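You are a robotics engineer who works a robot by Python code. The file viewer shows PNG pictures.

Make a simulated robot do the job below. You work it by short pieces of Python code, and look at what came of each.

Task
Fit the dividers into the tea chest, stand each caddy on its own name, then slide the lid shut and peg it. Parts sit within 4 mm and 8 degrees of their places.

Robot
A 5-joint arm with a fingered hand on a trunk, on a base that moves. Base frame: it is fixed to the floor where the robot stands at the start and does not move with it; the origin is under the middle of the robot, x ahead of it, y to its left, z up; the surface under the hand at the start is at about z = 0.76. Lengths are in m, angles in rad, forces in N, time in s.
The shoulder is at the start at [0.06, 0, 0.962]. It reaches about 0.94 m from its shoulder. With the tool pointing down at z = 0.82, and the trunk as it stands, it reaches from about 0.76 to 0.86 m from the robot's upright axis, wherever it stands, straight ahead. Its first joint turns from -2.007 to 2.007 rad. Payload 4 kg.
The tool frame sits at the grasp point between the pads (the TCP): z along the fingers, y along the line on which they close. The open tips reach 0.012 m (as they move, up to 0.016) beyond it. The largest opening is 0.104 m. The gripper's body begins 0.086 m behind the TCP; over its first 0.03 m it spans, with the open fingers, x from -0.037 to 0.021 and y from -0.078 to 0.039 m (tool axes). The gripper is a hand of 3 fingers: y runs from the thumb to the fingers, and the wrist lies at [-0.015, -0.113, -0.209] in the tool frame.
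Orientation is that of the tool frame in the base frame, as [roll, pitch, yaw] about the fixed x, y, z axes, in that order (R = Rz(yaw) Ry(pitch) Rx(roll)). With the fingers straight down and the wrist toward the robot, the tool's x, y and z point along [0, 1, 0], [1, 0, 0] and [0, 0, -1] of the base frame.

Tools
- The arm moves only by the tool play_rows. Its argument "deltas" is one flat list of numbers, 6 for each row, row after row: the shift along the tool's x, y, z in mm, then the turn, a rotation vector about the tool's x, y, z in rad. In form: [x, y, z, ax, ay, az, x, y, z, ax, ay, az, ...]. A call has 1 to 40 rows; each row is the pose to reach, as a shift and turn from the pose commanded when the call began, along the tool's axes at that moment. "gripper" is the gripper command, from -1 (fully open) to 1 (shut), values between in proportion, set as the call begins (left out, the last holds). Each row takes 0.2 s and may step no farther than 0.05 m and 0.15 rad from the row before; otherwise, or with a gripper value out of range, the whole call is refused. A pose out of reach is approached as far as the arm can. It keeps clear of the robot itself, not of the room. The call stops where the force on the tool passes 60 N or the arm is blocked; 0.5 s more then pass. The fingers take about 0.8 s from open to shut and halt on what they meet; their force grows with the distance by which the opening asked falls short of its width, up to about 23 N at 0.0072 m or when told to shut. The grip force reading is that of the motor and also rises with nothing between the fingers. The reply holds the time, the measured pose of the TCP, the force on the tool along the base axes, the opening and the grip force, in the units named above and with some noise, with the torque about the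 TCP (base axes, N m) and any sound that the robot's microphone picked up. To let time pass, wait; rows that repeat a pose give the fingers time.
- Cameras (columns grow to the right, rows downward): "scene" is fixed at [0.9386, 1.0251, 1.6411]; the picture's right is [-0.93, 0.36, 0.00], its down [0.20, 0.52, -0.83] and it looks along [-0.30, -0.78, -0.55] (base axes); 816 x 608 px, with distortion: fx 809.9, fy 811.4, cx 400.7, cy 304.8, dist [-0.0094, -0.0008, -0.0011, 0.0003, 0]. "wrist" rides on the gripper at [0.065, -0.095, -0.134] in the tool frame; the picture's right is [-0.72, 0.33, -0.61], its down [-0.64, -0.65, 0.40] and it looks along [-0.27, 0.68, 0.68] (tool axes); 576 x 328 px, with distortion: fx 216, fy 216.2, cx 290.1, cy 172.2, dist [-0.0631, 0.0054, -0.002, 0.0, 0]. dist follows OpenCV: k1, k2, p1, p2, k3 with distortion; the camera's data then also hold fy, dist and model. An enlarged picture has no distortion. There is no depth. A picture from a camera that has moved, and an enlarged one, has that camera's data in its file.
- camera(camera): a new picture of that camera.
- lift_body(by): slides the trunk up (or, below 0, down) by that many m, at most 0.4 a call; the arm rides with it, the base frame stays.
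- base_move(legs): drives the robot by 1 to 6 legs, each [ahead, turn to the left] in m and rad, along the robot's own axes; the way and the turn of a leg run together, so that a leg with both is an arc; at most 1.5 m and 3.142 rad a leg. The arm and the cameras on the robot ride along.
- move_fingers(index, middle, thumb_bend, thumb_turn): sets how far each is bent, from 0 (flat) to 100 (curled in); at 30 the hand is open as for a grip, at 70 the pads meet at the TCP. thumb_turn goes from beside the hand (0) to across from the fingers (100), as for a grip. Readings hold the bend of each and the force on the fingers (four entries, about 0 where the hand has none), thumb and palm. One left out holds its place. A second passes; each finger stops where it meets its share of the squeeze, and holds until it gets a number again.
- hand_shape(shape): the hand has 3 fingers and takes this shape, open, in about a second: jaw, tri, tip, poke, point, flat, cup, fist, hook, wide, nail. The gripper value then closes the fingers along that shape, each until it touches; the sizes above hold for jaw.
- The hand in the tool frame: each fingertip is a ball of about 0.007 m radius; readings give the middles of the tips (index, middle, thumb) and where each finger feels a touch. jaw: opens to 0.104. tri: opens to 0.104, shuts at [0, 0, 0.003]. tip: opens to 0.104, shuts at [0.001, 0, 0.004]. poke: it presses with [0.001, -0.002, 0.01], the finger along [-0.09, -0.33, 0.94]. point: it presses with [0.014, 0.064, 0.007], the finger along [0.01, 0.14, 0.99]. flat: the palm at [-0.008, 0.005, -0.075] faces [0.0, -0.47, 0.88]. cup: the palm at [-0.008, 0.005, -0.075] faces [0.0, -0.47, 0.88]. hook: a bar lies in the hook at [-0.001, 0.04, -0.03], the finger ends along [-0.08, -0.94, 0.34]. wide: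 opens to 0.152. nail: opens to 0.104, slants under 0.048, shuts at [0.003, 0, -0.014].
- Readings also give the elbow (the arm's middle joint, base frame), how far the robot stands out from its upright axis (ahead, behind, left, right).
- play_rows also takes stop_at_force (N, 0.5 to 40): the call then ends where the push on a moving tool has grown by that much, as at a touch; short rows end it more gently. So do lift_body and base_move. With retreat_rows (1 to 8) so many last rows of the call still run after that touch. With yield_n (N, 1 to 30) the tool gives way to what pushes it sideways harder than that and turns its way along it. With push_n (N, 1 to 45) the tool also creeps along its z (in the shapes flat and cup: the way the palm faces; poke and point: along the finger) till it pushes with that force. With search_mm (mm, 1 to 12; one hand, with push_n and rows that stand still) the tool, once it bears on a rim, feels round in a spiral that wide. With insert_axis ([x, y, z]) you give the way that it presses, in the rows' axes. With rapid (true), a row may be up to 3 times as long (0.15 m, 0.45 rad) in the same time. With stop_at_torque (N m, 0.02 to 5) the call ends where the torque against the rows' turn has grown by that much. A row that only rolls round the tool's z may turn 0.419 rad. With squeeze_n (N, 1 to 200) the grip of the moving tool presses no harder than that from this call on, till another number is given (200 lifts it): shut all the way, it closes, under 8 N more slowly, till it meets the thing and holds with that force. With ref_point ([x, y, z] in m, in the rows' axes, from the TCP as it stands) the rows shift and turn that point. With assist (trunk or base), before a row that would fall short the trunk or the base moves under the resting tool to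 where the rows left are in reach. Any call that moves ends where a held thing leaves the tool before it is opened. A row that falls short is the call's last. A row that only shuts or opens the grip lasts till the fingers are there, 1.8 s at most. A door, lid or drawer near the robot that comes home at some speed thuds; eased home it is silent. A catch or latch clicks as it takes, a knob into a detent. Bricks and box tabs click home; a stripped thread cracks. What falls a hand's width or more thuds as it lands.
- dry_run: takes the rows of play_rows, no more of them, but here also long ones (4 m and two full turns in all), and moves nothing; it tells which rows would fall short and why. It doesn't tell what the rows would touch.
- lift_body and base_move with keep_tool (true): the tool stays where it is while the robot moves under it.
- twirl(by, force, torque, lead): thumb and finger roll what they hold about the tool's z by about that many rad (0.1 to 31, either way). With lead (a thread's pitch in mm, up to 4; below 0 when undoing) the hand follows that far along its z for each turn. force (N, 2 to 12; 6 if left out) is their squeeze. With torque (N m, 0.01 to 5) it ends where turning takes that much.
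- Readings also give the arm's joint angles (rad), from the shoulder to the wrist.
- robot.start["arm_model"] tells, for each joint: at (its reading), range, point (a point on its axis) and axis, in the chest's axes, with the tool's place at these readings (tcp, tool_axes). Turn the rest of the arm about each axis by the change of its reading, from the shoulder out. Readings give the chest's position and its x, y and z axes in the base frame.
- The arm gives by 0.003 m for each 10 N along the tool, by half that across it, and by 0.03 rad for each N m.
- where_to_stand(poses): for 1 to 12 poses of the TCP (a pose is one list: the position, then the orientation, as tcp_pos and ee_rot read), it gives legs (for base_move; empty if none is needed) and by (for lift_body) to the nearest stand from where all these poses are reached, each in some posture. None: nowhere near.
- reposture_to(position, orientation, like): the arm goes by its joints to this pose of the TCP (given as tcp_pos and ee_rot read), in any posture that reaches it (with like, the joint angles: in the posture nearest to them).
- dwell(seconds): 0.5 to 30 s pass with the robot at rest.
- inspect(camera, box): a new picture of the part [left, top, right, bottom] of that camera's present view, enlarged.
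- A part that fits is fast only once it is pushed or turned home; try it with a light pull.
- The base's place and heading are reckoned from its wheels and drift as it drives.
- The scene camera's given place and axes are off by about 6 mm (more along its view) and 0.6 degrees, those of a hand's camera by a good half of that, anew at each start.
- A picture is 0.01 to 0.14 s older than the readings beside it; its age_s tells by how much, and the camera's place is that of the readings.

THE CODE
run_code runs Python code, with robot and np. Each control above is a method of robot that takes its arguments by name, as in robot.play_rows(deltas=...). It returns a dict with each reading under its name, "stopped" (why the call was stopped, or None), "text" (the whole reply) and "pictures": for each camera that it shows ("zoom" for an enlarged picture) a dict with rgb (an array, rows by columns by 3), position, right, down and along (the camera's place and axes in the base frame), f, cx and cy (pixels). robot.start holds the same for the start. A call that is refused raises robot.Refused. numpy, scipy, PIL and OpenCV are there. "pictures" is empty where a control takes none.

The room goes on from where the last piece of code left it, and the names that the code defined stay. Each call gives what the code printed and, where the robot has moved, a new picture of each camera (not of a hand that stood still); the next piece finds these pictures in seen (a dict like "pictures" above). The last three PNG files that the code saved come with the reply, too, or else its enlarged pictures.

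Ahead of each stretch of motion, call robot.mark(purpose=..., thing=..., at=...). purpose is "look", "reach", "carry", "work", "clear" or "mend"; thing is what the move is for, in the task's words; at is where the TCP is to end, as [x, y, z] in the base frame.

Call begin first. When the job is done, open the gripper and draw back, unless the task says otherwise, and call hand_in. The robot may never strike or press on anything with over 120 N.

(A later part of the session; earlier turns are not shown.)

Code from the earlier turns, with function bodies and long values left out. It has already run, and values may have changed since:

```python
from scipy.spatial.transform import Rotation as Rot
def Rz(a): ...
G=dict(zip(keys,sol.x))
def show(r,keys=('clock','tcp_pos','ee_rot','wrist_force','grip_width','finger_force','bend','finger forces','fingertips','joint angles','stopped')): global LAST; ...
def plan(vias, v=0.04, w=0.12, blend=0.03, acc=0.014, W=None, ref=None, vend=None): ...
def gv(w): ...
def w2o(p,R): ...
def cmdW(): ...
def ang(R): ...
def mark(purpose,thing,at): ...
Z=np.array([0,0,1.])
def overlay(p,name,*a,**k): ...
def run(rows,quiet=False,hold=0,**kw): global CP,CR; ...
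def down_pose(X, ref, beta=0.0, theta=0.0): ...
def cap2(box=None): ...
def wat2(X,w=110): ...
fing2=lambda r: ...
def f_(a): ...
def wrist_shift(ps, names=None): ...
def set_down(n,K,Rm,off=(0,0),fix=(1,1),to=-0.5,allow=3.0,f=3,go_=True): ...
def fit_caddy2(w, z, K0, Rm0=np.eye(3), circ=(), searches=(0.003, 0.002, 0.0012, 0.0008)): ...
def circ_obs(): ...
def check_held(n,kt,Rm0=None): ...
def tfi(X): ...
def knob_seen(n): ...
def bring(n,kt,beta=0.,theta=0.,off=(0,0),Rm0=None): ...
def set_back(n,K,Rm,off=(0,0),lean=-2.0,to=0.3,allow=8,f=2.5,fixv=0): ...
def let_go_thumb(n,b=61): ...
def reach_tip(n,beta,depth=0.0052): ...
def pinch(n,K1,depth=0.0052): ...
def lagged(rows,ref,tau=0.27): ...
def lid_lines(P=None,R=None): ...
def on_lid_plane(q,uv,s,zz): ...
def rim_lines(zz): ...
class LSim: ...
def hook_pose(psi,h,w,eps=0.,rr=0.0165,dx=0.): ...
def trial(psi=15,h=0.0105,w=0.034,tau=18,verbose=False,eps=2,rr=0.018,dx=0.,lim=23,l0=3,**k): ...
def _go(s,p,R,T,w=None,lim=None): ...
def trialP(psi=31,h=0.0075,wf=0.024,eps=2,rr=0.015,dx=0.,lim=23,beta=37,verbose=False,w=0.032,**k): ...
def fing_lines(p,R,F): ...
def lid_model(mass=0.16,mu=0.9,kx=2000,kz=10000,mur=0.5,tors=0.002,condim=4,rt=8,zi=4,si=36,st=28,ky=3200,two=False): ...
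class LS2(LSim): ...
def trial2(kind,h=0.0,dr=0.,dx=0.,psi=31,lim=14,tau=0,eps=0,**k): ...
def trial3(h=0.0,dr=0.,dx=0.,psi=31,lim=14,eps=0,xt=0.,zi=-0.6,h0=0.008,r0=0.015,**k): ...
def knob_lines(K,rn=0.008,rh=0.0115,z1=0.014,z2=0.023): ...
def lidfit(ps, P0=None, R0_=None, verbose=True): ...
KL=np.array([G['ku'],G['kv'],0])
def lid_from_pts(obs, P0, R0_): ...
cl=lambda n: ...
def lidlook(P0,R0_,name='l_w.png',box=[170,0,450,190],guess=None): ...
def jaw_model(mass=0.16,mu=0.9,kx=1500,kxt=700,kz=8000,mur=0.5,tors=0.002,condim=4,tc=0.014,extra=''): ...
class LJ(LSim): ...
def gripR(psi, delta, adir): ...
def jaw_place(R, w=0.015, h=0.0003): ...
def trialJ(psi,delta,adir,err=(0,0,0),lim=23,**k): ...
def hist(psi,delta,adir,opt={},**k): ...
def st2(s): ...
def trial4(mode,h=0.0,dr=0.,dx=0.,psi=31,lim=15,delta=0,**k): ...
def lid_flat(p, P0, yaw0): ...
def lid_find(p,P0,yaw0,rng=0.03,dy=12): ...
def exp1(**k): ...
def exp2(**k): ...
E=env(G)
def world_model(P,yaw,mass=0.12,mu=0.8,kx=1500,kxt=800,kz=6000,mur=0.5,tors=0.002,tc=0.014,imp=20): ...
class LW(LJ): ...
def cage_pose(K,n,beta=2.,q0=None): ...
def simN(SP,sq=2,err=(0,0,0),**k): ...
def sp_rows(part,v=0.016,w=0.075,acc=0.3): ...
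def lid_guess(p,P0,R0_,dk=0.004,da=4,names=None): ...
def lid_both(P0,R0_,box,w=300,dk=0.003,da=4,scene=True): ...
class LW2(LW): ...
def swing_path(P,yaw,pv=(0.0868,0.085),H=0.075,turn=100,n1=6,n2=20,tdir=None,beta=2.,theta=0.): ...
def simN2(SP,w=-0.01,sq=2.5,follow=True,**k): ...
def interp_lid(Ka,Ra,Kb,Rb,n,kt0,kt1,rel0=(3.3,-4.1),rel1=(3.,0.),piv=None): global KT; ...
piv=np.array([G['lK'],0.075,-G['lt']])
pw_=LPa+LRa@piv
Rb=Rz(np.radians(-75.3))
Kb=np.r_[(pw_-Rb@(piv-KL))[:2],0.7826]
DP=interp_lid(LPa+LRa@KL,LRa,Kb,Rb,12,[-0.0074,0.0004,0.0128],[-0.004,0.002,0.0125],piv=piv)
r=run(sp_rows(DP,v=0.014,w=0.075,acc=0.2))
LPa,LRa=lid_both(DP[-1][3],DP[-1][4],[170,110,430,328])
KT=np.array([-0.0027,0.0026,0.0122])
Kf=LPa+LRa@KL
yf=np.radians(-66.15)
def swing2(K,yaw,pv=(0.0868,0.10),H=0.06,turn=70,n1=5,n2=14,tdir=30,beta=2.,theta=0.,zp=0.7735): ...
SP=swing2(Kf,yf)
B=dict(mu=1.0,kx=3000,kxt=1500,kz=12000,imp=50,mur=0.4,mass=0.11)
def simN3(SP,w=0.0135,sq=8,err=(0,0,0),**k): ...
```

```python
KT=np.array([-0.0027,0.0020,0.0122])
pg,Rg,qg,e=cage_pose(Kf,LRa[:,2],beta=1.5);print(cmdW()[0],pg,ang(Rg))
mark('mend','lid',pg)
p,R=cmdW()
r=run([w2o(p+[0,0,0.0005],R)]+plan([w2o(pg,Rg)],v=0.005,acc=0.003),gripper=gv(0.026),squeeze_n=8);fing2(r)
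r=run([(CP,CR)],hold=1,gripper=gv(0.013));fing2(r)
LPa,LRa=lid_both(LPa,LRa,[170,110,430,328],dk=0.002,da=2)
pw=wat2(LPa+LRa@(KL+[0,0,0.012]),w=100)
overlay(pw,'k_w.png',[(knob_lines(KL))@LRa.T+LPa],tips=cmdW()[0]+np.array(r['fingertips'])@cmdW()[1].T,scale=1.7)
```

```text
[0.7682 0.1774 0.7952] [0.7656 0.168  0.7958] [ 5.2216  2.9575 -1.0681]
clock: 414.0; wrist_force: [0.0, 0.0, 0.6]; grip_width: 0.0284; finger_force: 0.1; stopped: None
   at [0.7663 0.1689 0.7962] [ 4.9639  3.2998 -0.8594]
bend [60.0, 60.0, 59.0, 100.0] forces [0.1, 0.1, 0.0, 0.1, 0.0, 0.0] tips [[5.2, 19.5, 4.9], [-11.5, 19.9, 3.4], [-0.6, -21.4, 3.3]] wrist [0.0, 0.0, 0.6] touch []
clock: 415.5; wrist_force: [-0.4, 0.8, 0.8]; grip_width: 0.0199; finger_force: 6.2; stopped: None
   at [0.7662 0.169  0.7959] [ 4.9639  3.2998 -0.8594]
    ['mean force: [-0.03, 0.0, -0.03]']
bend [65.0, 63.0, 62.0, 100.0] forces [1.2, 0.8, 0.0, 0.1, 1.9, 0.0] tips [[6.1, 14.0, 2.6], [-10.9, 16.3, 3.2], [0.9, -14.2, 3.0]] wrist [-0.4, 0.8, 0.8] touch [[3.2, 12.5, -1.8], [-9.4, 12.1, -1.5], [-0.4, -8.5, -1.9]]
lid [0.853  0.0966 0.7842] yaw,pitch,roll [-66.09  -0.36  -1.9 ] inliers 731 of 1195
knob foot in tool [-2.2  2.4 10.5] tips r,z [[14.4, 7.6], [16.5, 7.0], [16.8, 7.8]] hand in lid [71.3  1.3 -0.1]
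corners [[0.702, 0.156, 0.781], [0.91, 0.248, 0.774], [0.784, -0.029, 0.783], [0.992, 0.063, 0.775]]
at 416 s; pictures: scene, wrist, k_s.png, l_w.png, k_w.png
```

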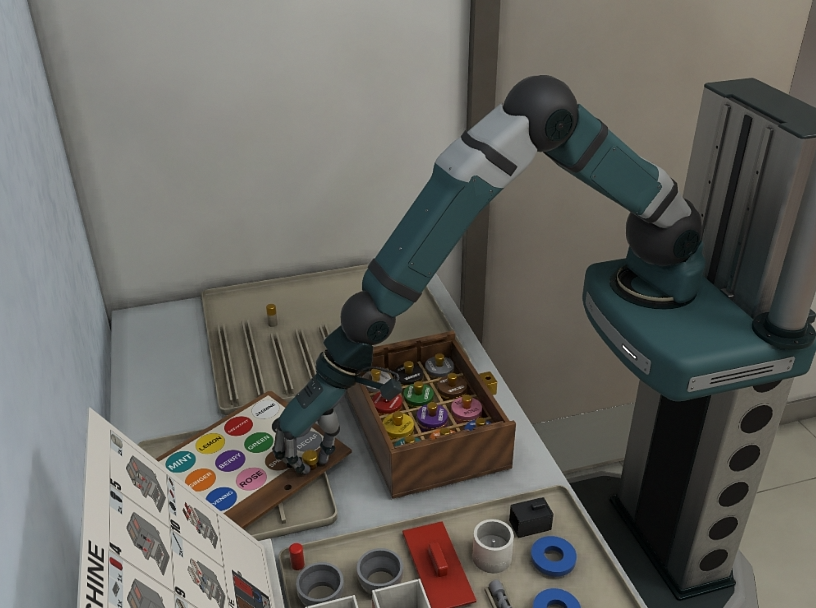

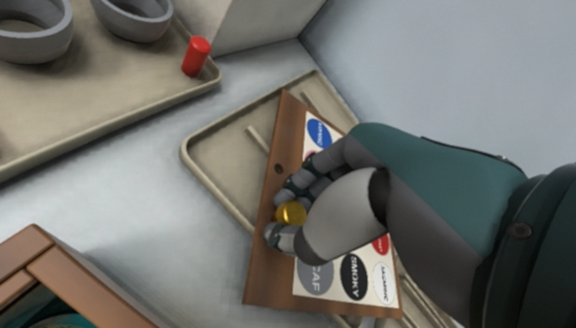

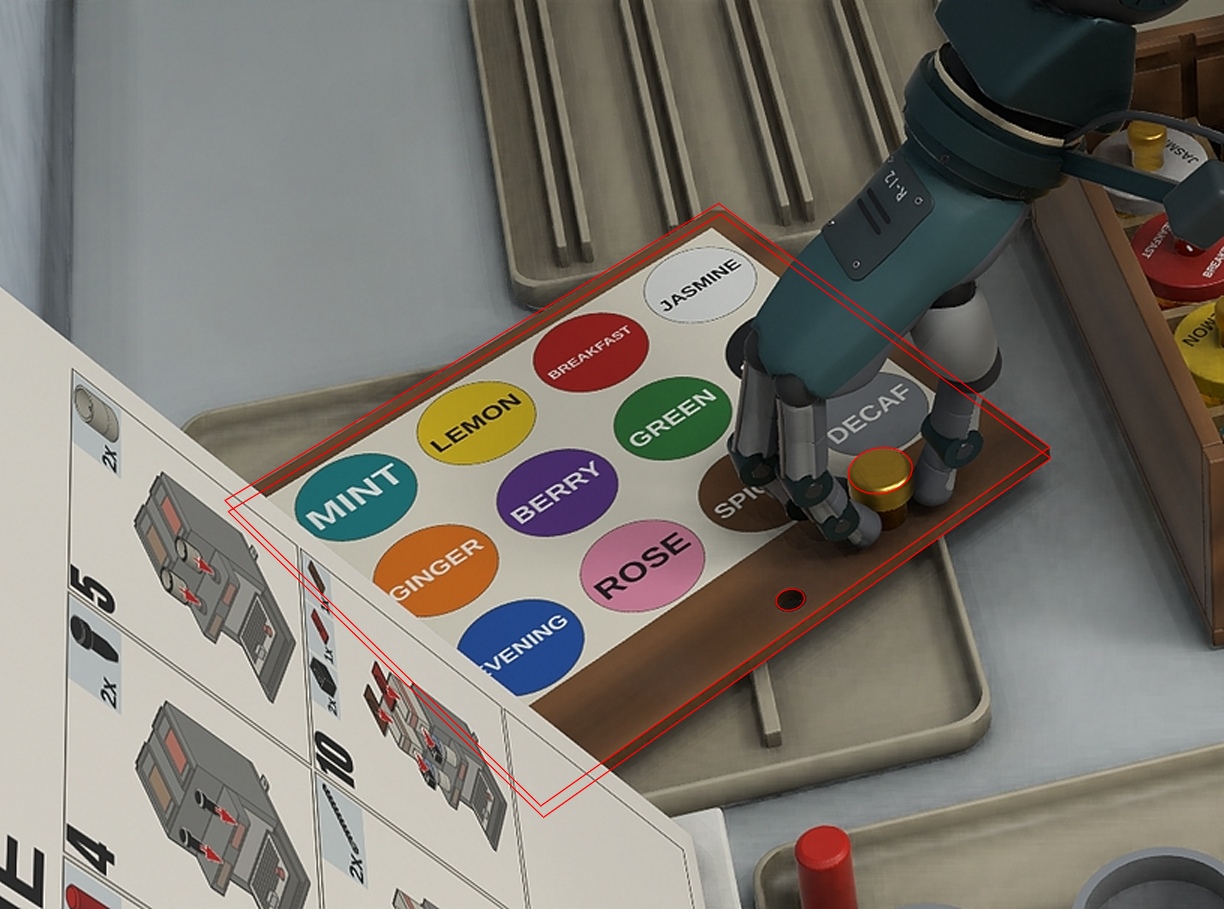

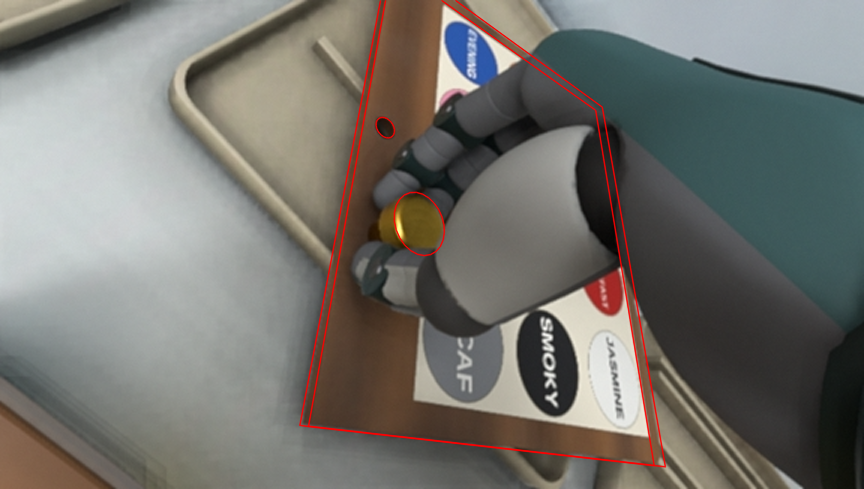

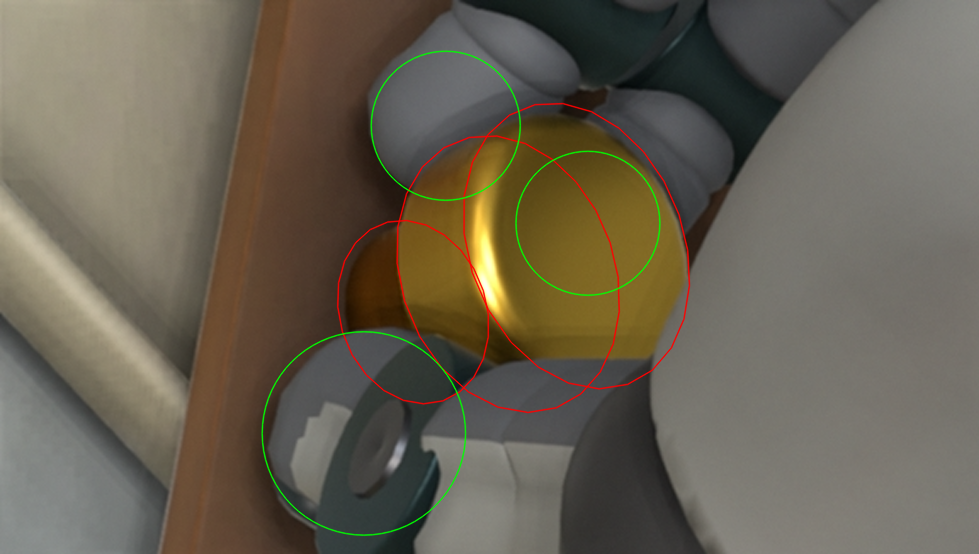

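```python
Kf=LPa+LRa@KL;yf=np.radians(-66.1);KT=np.array([-0.0024,0.0022,0.0112])
SP=swing2(Kf,yf,pv=(0.0868,0.10),H=0.055,turn=72,n1=10,n2=36,tdir=30,beta=1.0,theta=0.)
print(cmdW()[0],ang(cmdW()[1]),SP[1][0],ang(SP[1][1]))
mark('carry','lid',SP[-1][0])
r=run(sp_rows(SP[1:23],v=0.014,w=0.07,acc=0.25),squeeze_n=3);fing2(r)
LPa,LRa=lid_both(SP[22][3],SP[22][4],[190,60,450,310],da=6)
print(np.degrees(Rot.from_matrix(SP[22][4]).as_euler('ZYX')))
pw=wat2(LPa+LRa@(KL+[0,0,0.012]),w=100)
overlay(pw,'k_w.png',[(knob_lines(KL))@LRa.T+LPa],tips=cmdW()[0]+np.array(r['fingertips'])@cmdW()[1].T,scale=1.7)
```

```text
[0.7656 0.168  0.7958] [ 5.2216  2.9575 -1.0681] [0.766  0.1678 0.802 ] [2.1093 2.1681 0.9197]
clock: 419.2; wrist_force: [0.3, 0.7, -0.5]; grip_width: 0.0126; finger_force: 0.9; stopped: None
   at [0.7521 0.071  0.8518] [-8.386  15.9049  0.9167]
bend [68.0, 64.0, 65.0, 100.0] forces [0.0, 1.5, 0.0, 0.0, 1.0, 0.1] tips [[6.0, 11.2, 5.0], [-11.5, 14.9, 4.1], [0.7, -13.0, 3.6]] wrist [0.3, 0.7, -0.5] touch [None, [-11.3, 9.9, 0.9], [-3.0, -11.0, 2.3]]
lid [0.85   0.0405 0.8097] yaw,pitch,roll [-39.72  14.33  -9.59] inliers 779 of 1450
knob foot in tool [-9.3 -1.4 10.1] tips r,z [[19.7, 5.8], [16.4, 6.2], [15.3, 6.6]] hand in lid [30.5 -1.2  1.8]
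corners [[0.694, 0.023, 0.851], [0.831, 0.202, 0.814], [0.845, -0.103, 0.801], [0.981, 0.077, 0.764]]
[-42.9719  12.9846  -7.6504]
at 419 s; pictures: scene, wrist, k_s.png, l_w.png, k_w.png
```

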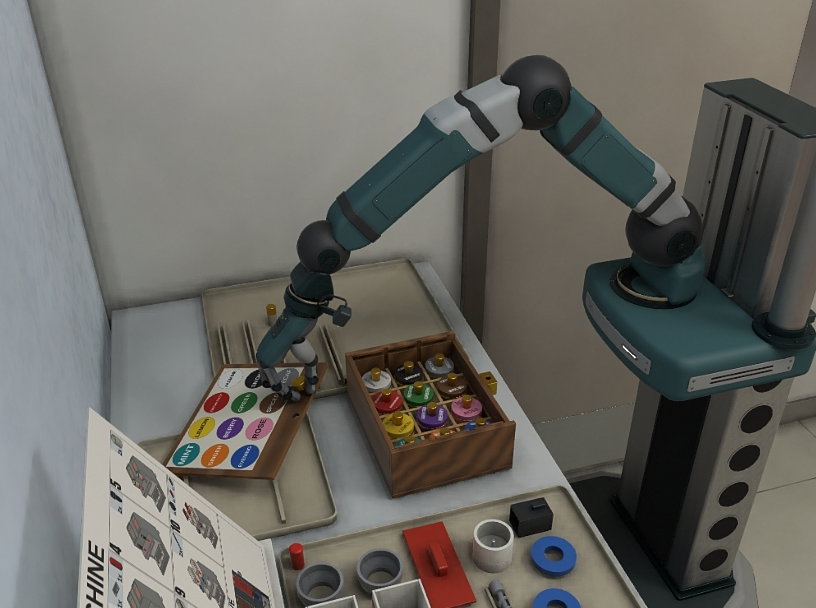

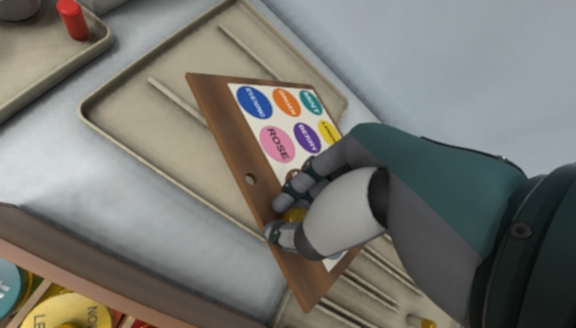

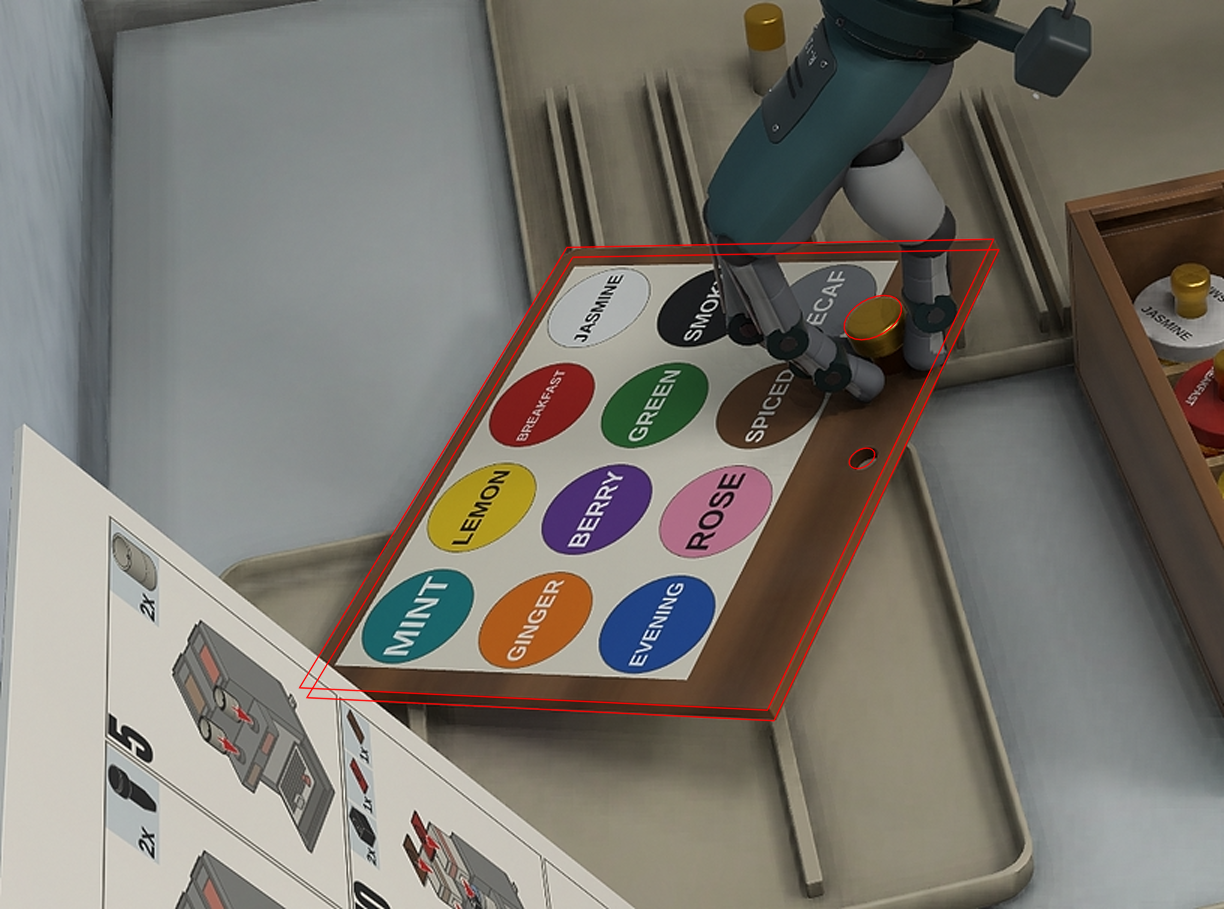

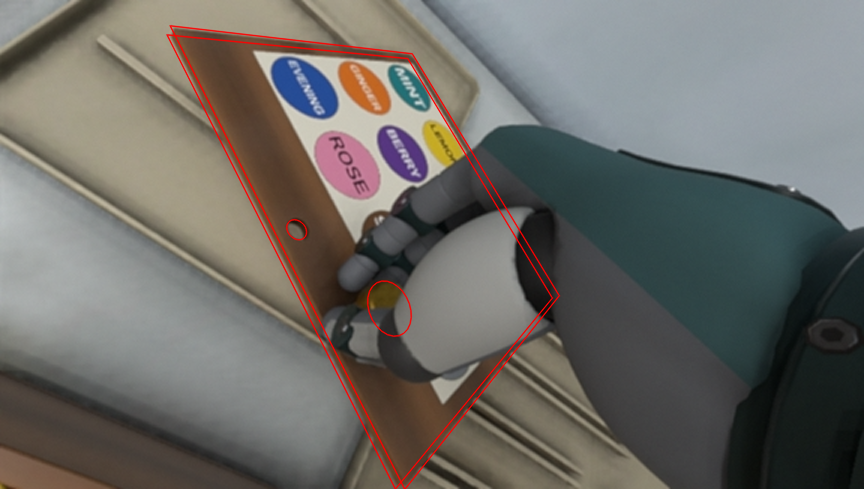

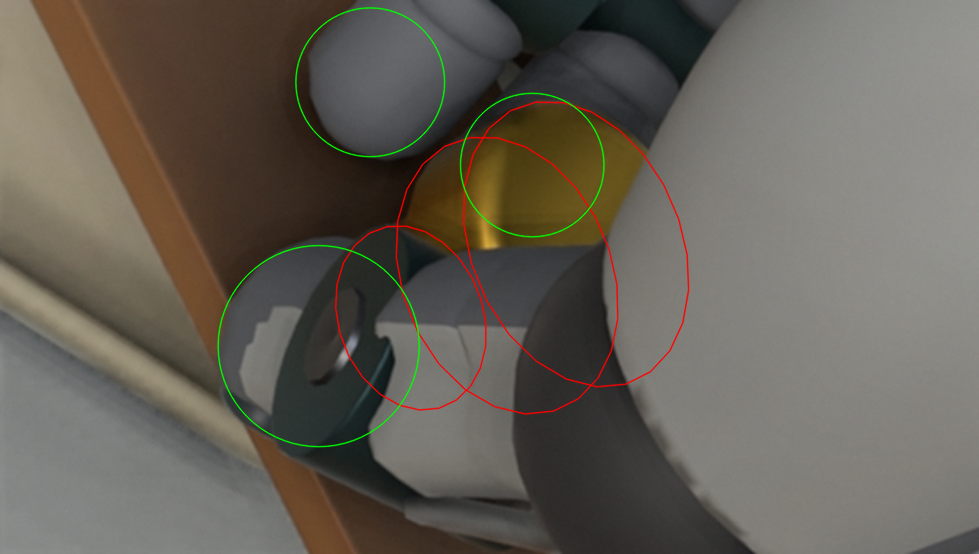

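```python
piv=np.array([G['lK'],0.11,-G['lt']]);pw_=LPa+LRa@piv;print(pw_)
Rb=Rot.from_rotvec(np.radians(2.0)*np.cross(Z,[0.5,0.87,0])).as_matrix()@Rz(np.radians(-38.5));Kb=np.r_[(pw_-Rb@(piv-KL))[:2],0.7852]
DP=interp_lid(LPa+LRa@KL,LRa,Kb,Rb,12,[-0.0093,-0.0014,0.0101],[-0.0093,-0.001,0.0108],rel0=(-1.2,1.8),rel1=(1.,1.5),piv=piv)
print(cmdW()[0],ang(cmdW()[1]));[print(np.round(p,4),np.round(ang(R),1),np.round(ang(Rl.T@R),1)) for p,R,q,_,Rl,e in DP[::3]+DP[-1:]]
mark('mend','lid',DP[-1][0])
r=run(sp_rows(DP,v=0.014,w=0.075,acc=0.2));fing2(r)
LPa,LRa=lid_both(DP[-1][3],DP[-1][4],[170,60,430,310])
```

```text
[0.9788 0.0732 0.7649]
[0.7527 0.0703 0.8514] [-8.4738 16.0065  0.9734]
[0.7506 0.0706 0.8471] [-8.2 14.6  0.9] [30.7 -1.2  1.8]
[0.7454 0.0714 0.8335] [-7.4 10.8  0.8] [31.4 -1.   1.8]
[0.7413 0.072  0.8196] [-6.6  7.2  0.5] [32.  -0.5  1.7]
[0.7384 0.0723 0.8055] [-5.8  3.9  0. ] [32.8  0.3  1.6]
[0.7371 0.0724 0.7959] [-5.2  1.8 -0.3] [33.3  1.   1.5]
clock: 421.4; wrist_force: [0.0, -0.1, -0.1]; grip_width: 0.0127; finger_force: 0.6; stopped: None
   at [0.7382 0.0736 0.7965] [-5.292   1.8101 -0.2292]
bend [67.0, 65.0, 65.0, 100.0] forces [0.0, 0.9, 0.0, 0.0, 0.6, 0.0] tips [[6.2, 11.9, 4.5], [-10.9, 13.8, 3.8], [1.3, -15.4, 3.5]] wrist [0.0, -0.1, -0.1] touch [None, [-11.6, 8.9, -0.2], [-4.4, -10.8, -1.0]]
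lid [0.8425 0.0422 0.7837] yaw,pitch,roll [-37.62  -0.4   -2.04] inliers 772 of 1415
knob foot in tool [-10.2  -1.3  11.2] tips r,z [[21.0, 7.0], [15.3, 7.1], [17.9, 8.3]] hand in lid [32.4  1.1  1.6]
corners [[0.681, 0.022, 0.781], [0.821, 0.203, 0.773], [0.841, -0.101, 0.783], [0.981, 0.079, 0.774]]
at 421 s; pictures: scene, wrist, k_s.png, l_w.png
```

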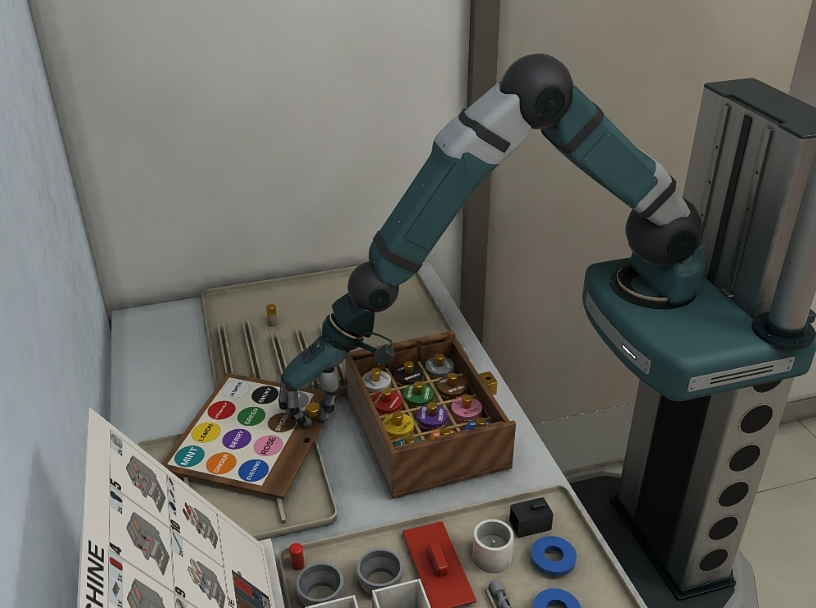

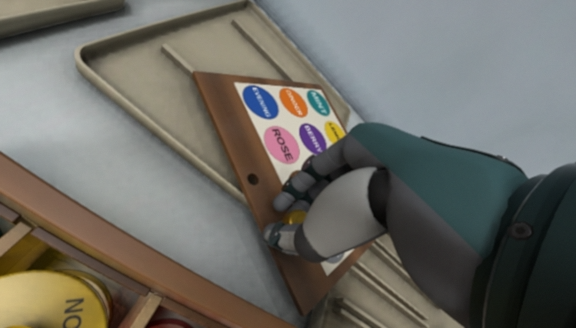

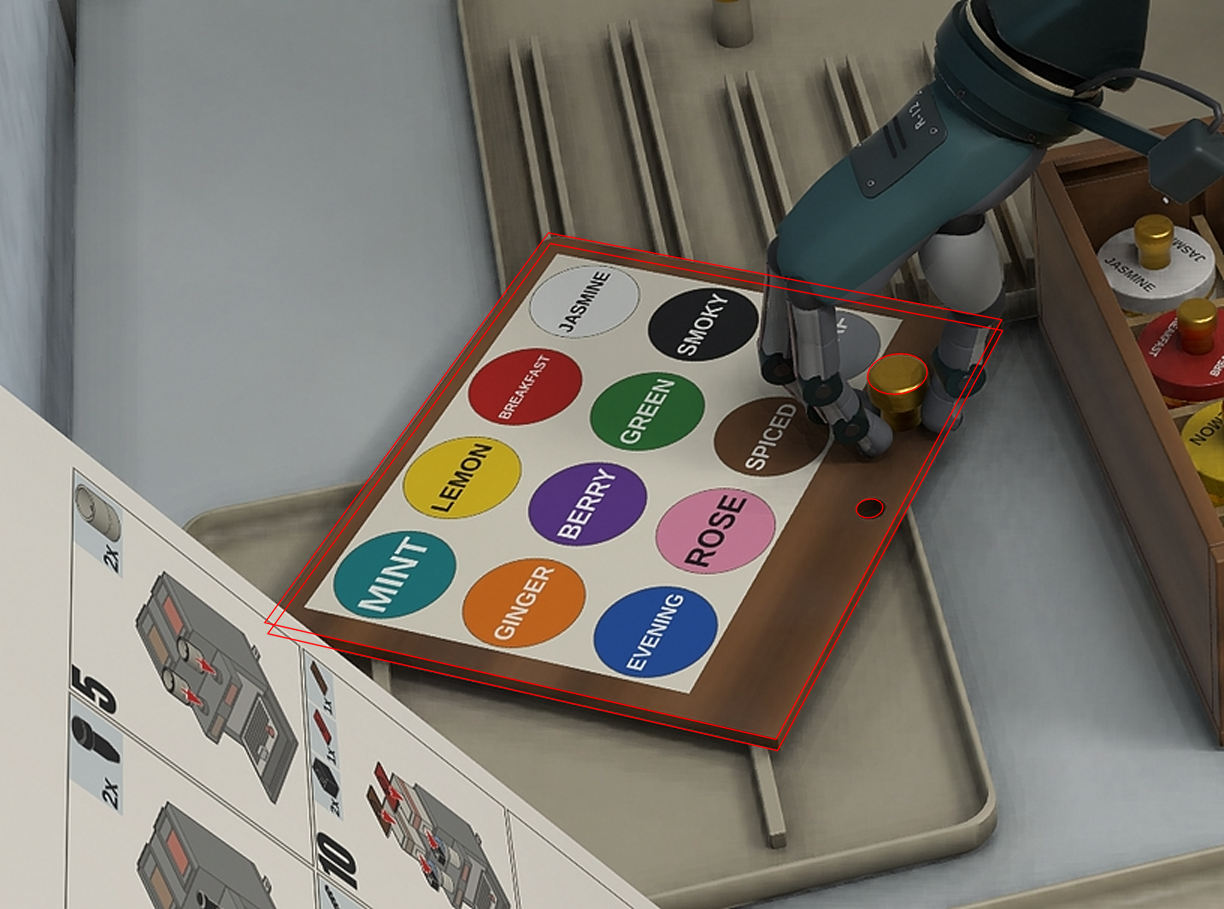

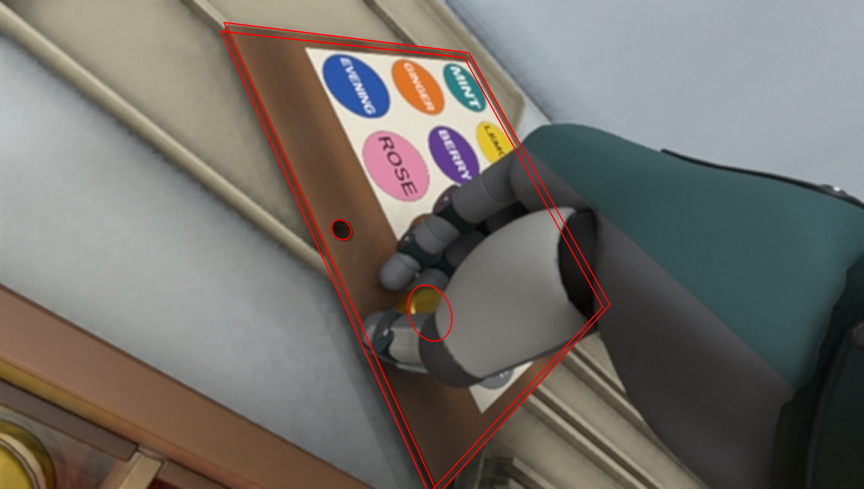

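```python
Kf=LPa+LRa@KL;yf=np.radians(-37.6);KT=np.array([0.0012,0.0012,0.0114])
pg,Rg,qg,e=cage_pose(Kf,LRa[:,2],beta=1.5);print(Kf,cmdW()[0],pg,ang(Rg))
mark('mend','lid',pg)
p,R=cmdW()
r=run([w2o(p+[0,0,0.0004],R)]+plan([w2o(pg,Rg)],v=0.005,acc=0.003),gripper=gv(0.026),squeeze_n=8,quiet=True);fing2(r)
r=run([(CP,CR)],hold=1,gripper=gv(0.013),squeeze_n=3);fing2(r)
LPa,LRa=lid_both(LPa,LRa,[170,60,430,310],dk=0.002,da=2)
pw=wat2(LPa+LRa@(KL+[0,0,0.012]),w=100)
overlay(pw,'k_w.png',[(knob_lines(KL))@LRa.T+LPa],tips=cmdW()[0]+np.array(r['fingertips'])@cmdW()[1].T,scale=1.7)
```

```text
[0.7345 0.0623 0.7848] [0.7371 0.0724 0.7959] [0.7337 0.0616 0.7962] [-3.8549  2.3013 -1.9168]
clock: 423.4; stopped: None
bend [60.0, 60.0, 60.0, 100.0] forces [0.0, 0.0, 0.0, 0.0, 0.1, 0.1] tips [[5.9, 20.4, 3.5], [-12.3, 20.5, 3.7], [0.3, -20.9, 3.2]] wrist [0.1, -0.3, -0.3] touch []
clock: 424.6; wrist_force: [0.3, 0.8, 0.5]; grip_width: 0.0155; finger_force: 2.7; stopped: None
   at [0.7334 0.0629 0.7953] [-4.0888  2.2112 -1.8335]
    ['mean force: [-0.11, 0.07, 0.06]']
bend [63.0, 65.0, 64.0, 100.0] forces [1.9, 0.5, 0.0, 0.0, 2.1, 0.1] tips [[5.9, 16.5, 3.9], [-10.8, 14.0, 3.8], [-0.2, -15.1, 3.4]] wrist [0.3, 0.8, 0.5] touch [[4.6, 12.8, 0.9], [-7.9, 10.6, -1.5], [-1.0, -9.4, -0.8]]
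lid [0.8427 0.0425 0.784 ] yaw,pitch,roll [-37.41  -0.1   -0.78] inliers 864 of 1456
knob foot in tool [ 1.2  1.4 11.7] tips r,z [[16.2, 7.1], [17.5, 7.7], [16.2, 8.8]] hand in lid [33.6  1.9 -1.2]
corners [[0.682, 0.022, 0.78], [0.82, 0.203, 0.776], [0.842, -0.101, 0.78], [0.981, 0.08, 0.777]]
at 425 s; pictures: scene, wrist, k_s.png, l_w.png, k_w.png
```

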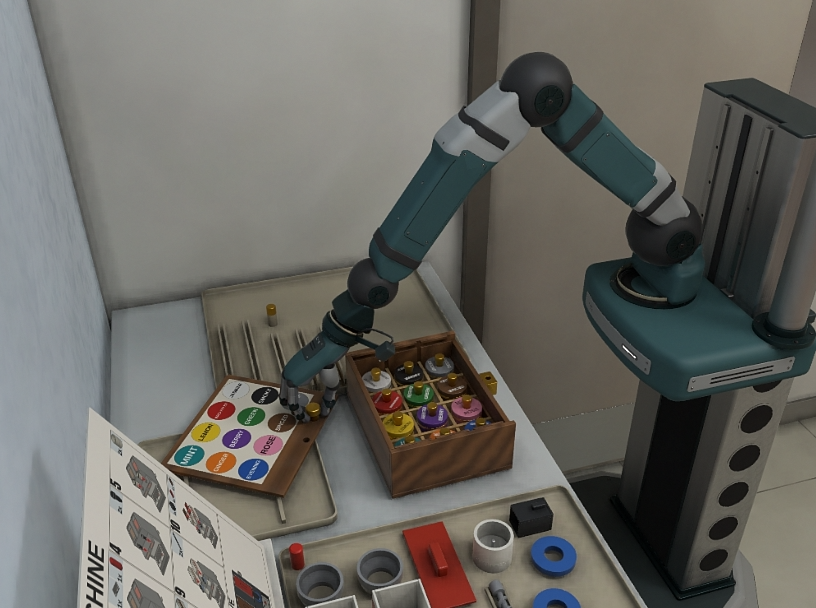

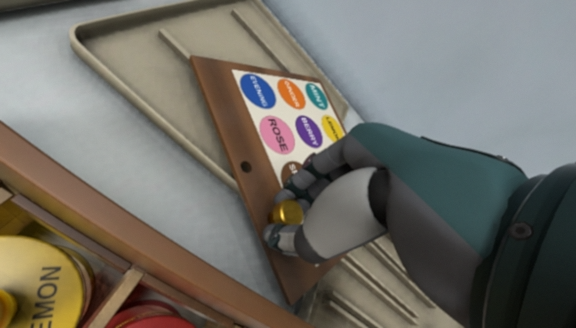

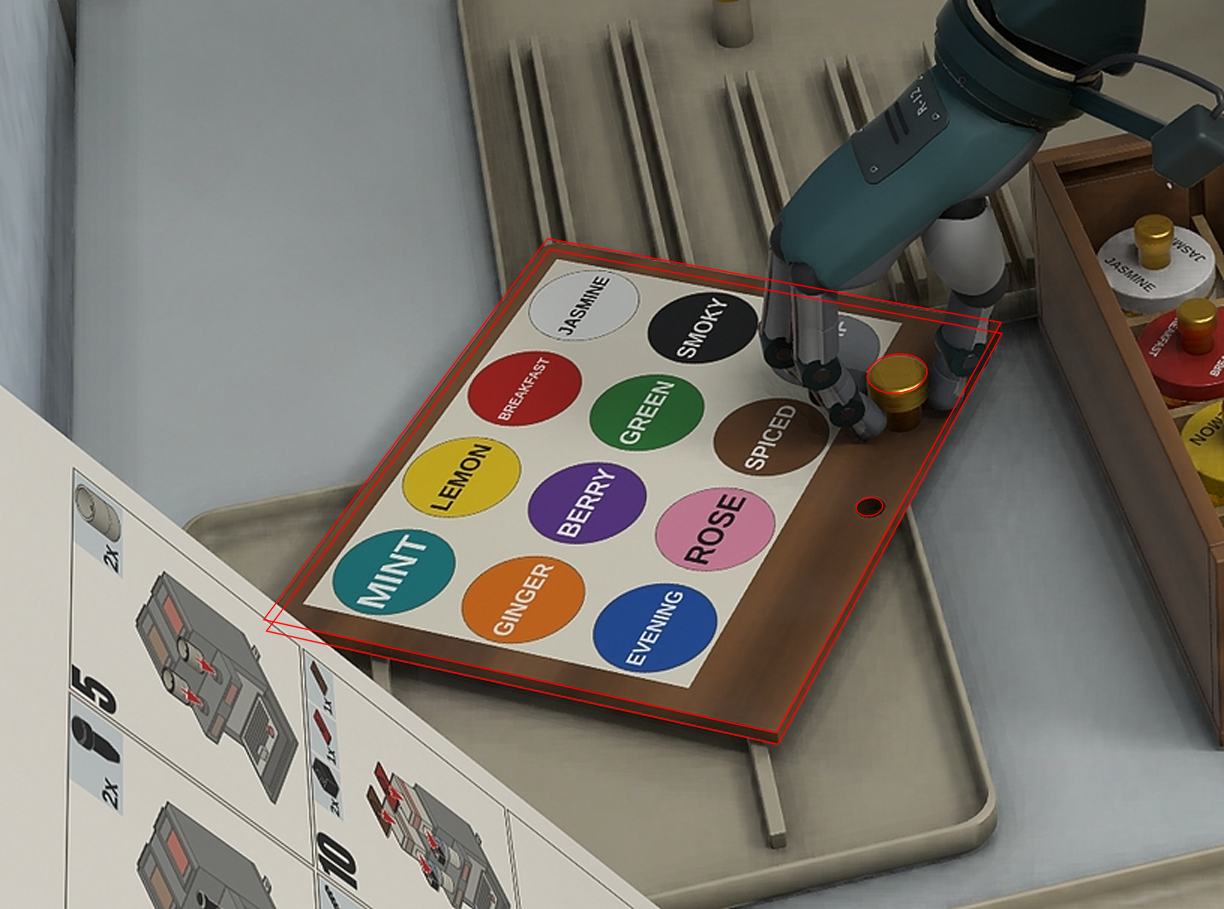

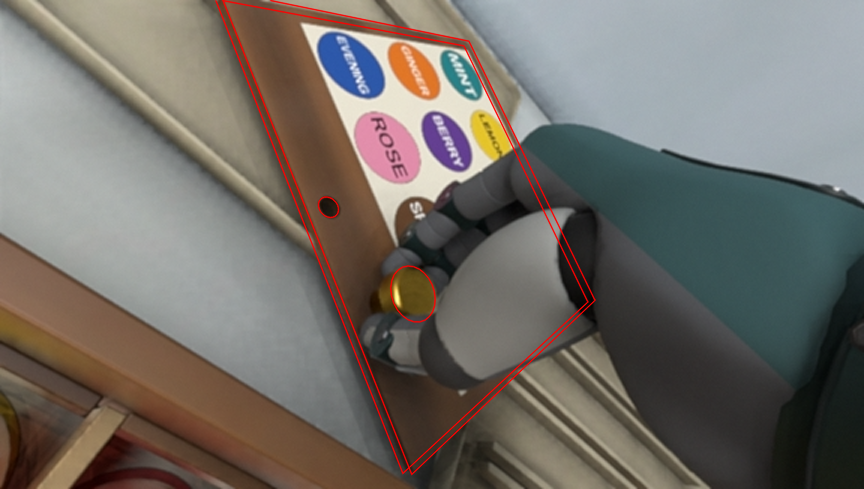

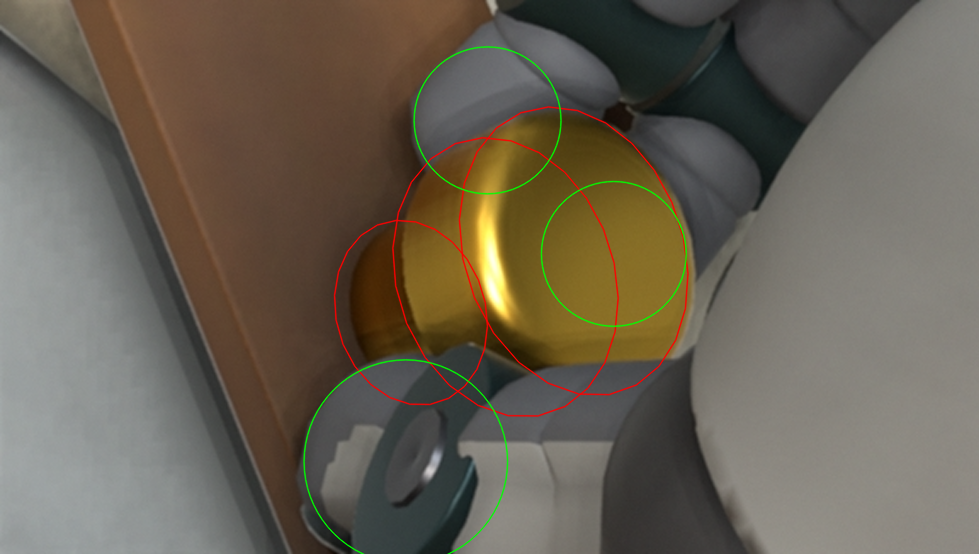

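```python
Kf=LPa+LRa@KL;yf=np.radians(-37.4);KT=np.array([-0.001,0.0012,0.0112])
SP=swing2(Kf,yf,pv=(0.0868,0.108),H=0.048,turn=40,n1=8,n2=20,tdir=35,beta=1.0,theta=0.,zp=0.7655)
for p,R,q,Pl,Rl,e in SP[::4]: print(np.round(p,3),np.round(ang(R)),'rel',np.round(ang(Rl.T@R),1),np.round(np.degrees(Rot.from_matrix(Rl).as_euler('ZYX')),1),'corner',np.round(Pl+Rl@np.array([-0.1156,-0.1142,-0.0058]),3),round(e,4))
```

```text
[0.734 0.063 0.796] [-7.  1.  0.] rel [30.7  1.   0. ] [-37.4   0.    0. ] corner [0.682 0.022 0.779] 0.0
[0.738 0.063 0.82 ] [-6.  8. -0.] rel [31.6  1.   0. ] [-37.6   6.   -4.2] corner [0.684 0.022 0.809] 0.0
[0.746 0.063 0.843] [-5. 16. -1.] rel [32.5  1.   0. ] [-38.3  12.   -8.5] corner [0.691 0.022 0.84 ] 0.0
[0.75  0.031 0.843] [-3. 15. -2.] rel [25.8  1.   0. ] [-30.3  12.   -8.5] corner [ 0.701 -0.018  0.84 ] 0.0
[ 0.759 -0.     0.843] [-2. 15. -4.] rel [19.1  1.   0. ] [-22.3  12.   -8.5] corner [ 0.717 -0.055  0.84 ] 0.0
[ 0.771 -0.03   0.843] [-0. 15. -6.] rel [12.2  1.   0. ] [-14.3  12.   -8.5] corner [ 0.738 -0.09   0.84 ] 0.0
[ 0.788 -0.057  0.843] [ 1. 14. -7.] rel [5.3 1.  0. ] [-6.3 12.  -8.5] corner [ 0.763 -0.122  0.84 ] 0.0
[ 0.809 -0.082  0.843] [ 2. 13. -9.] rel [-1.9  1.   0. ] [ 1.7 12.  -8.5] corner [ 0.793 -0.15   0.84 ] 0.0
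at 425 s; pictures: none, as the robot has not moved
```

```python
mark('carry','lid',SP[-1][0])
r=run(sp_rows(SP[1:],v=0.014,w=0.07,acc=0.25));fing2(r)
LPa,LRa=lid_both(SP[-1][3],SP[-1][4],[170,20,430,280],da=6)
pw=wat2(LPa+LRa@(KL+[0,0,0.012]),w=100)
overlay(pw,'k_w.png',[(knob_lines(KL))@LRa.T+LPa],tips=cmdW()[0]+np.array(r['fingertips'])@cmdW()[1].T,scale=1.7)
```

```text
clock: 428.7; wrist_force: [0.5, 0.3, -1.0]; grip_width: 0.0154; finger_force: 2.5; stopped: None
   at [ 0.8074 -0.0801  0.8427] [ 1.4689 12.639  -8.709 ]
bend [66.0, 64.0, 65.0, 100.0] forces [0.3, 2.5, 0.0, 0.1, 1.5, 0.0] tips [[5.8, 13.5, 3.0], [-10.7, 14.7, 3.6], [-0.2, -14.4, 3.9]] wrist [0.5, 0.3, -1.0] touch [[9.1, 14.3, 10.2], [-9.0, 11.1, 2.2], [-0.8, -12.1, 1.9]]
lid [ 0.8967 -0.0302  0.8057] yaw,pitch,roll [ 4.61 12.62 -6.7 ] inliers 754 of 1343
knob foot in tool [-3.4  0.5 11.2] tips r,z [[16.1, 7.9], [15.9, 7.6], [15.2, 7.5]] hand in lid [-4.8  0.7 -1.2]
corners [[0.795, -0.153, 0.838], [0.771, 0.073, 0.812], [0.992, -0.137, 0.794], [0.968, 0.089, 0.768]]
at 429 s; pictures: scene, wrist, k_s.png, l_w.png, k_w.png
```

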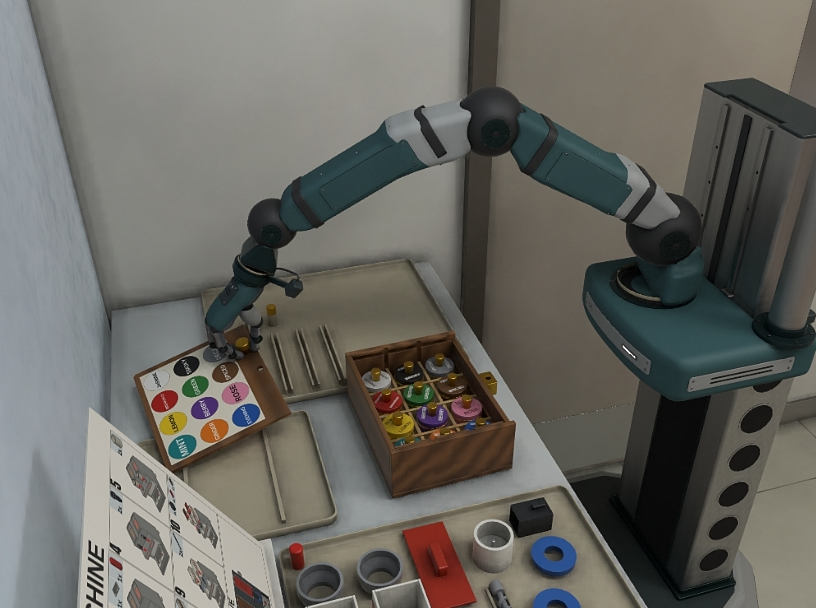

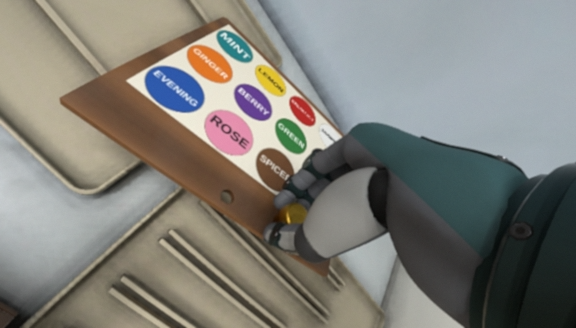

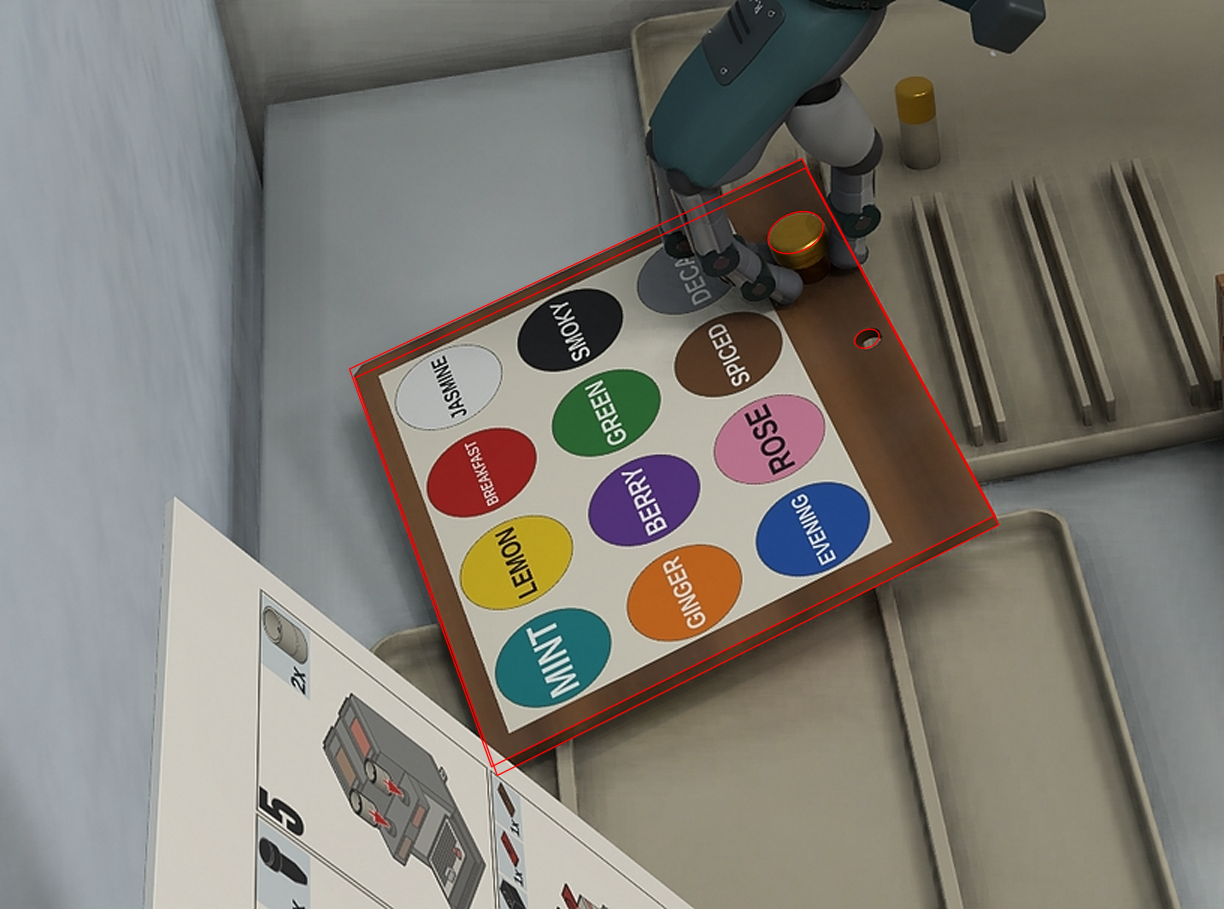

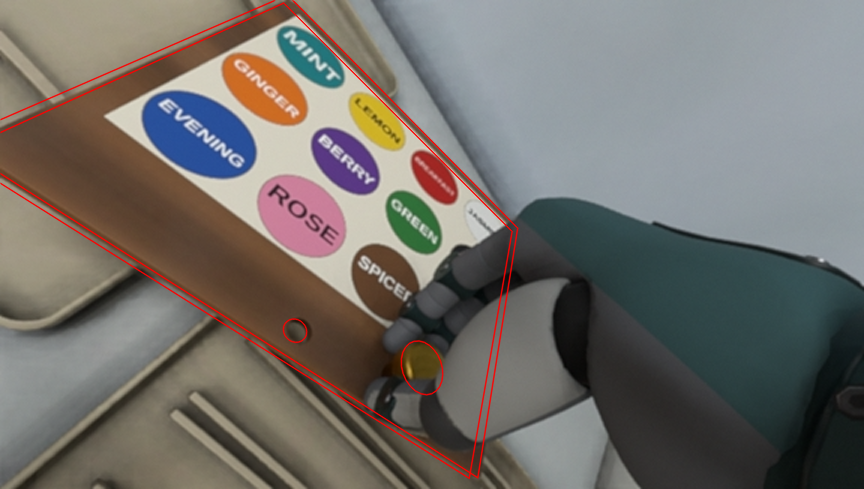

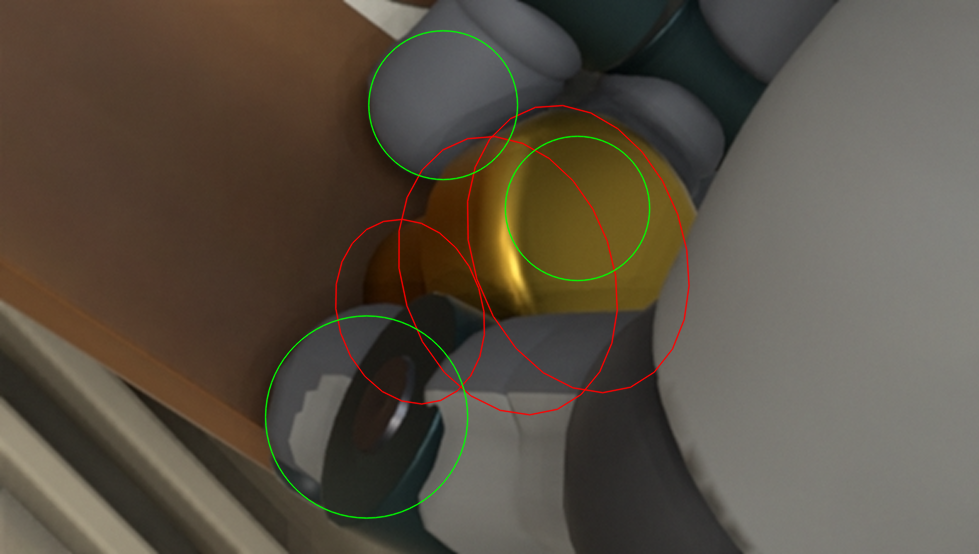

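```python
def lid_w(P0,R0_,boxes=([130,20,370,200],),dk=0.002,da=2,search=True,show_=True):
    pls=[cap2(b) for b in boxes]
    P,R=lid_guess(pls[0],P0,R0_,dk,da) if search else (P0,R0_)
    P,R=lidfit(pls,P,R,verbose=False);P,R=lidfit(pls,P,R)
    p,Rt=cmdW();Ka=P+R@KL;T=(p+np.array(LAST['fingertips'])@Rt.T-Ka)@R
    print('knob foot in tool',np.round(Rt.T@(Ka-p)*1000,1),'tips r,z',np.round(np.c_[np.hypot(T[:,0],T[:,1]),T[:,2]]*1000,1).tolist(),'hand in lid',np.round(ang(R.T@Rt),1))
    print('corners',[np.round(P+R@np.array([u,v,-G['lt']]),4).tolist() for u in (G['lF'],G['lK']) for v in (-G['lB'],G['lB'])])
    if show_:
        pw=wat2(P+R@(KL+[0,0,0.012]),w=110);overlay(pw,'k_w.png',[(knob_lines(KL))@R.T+P,lid_lines(P,R)[:8]],tips=p+np.array(LAST['fingertips'])@Rt.T,scale=1.7)
    return P,R
LPw,LRw=lid_w(LPa,LRa)
```

```text
lid [ 0.898  -0.0322  0.8063] yaw,pitch,roll [ 4.51 12.84 -6.66] inliers 538 of 673
knob foot in tool [-5.5  1.6 10.4] tips r,z [[16.5, 7.0], [14.1, 6.8], [16.9, 6.5]] hand in lid [-4.7  0.4 -1.2]
corners [[0.7963, -0.1547, 0.8393], [0.7726, 0.071, 0.8135], [0.993, -0.1392, 0.7943], [0.9693, 0.0865, 0.7685]]
at 429 s; pictures: k_w.png
```

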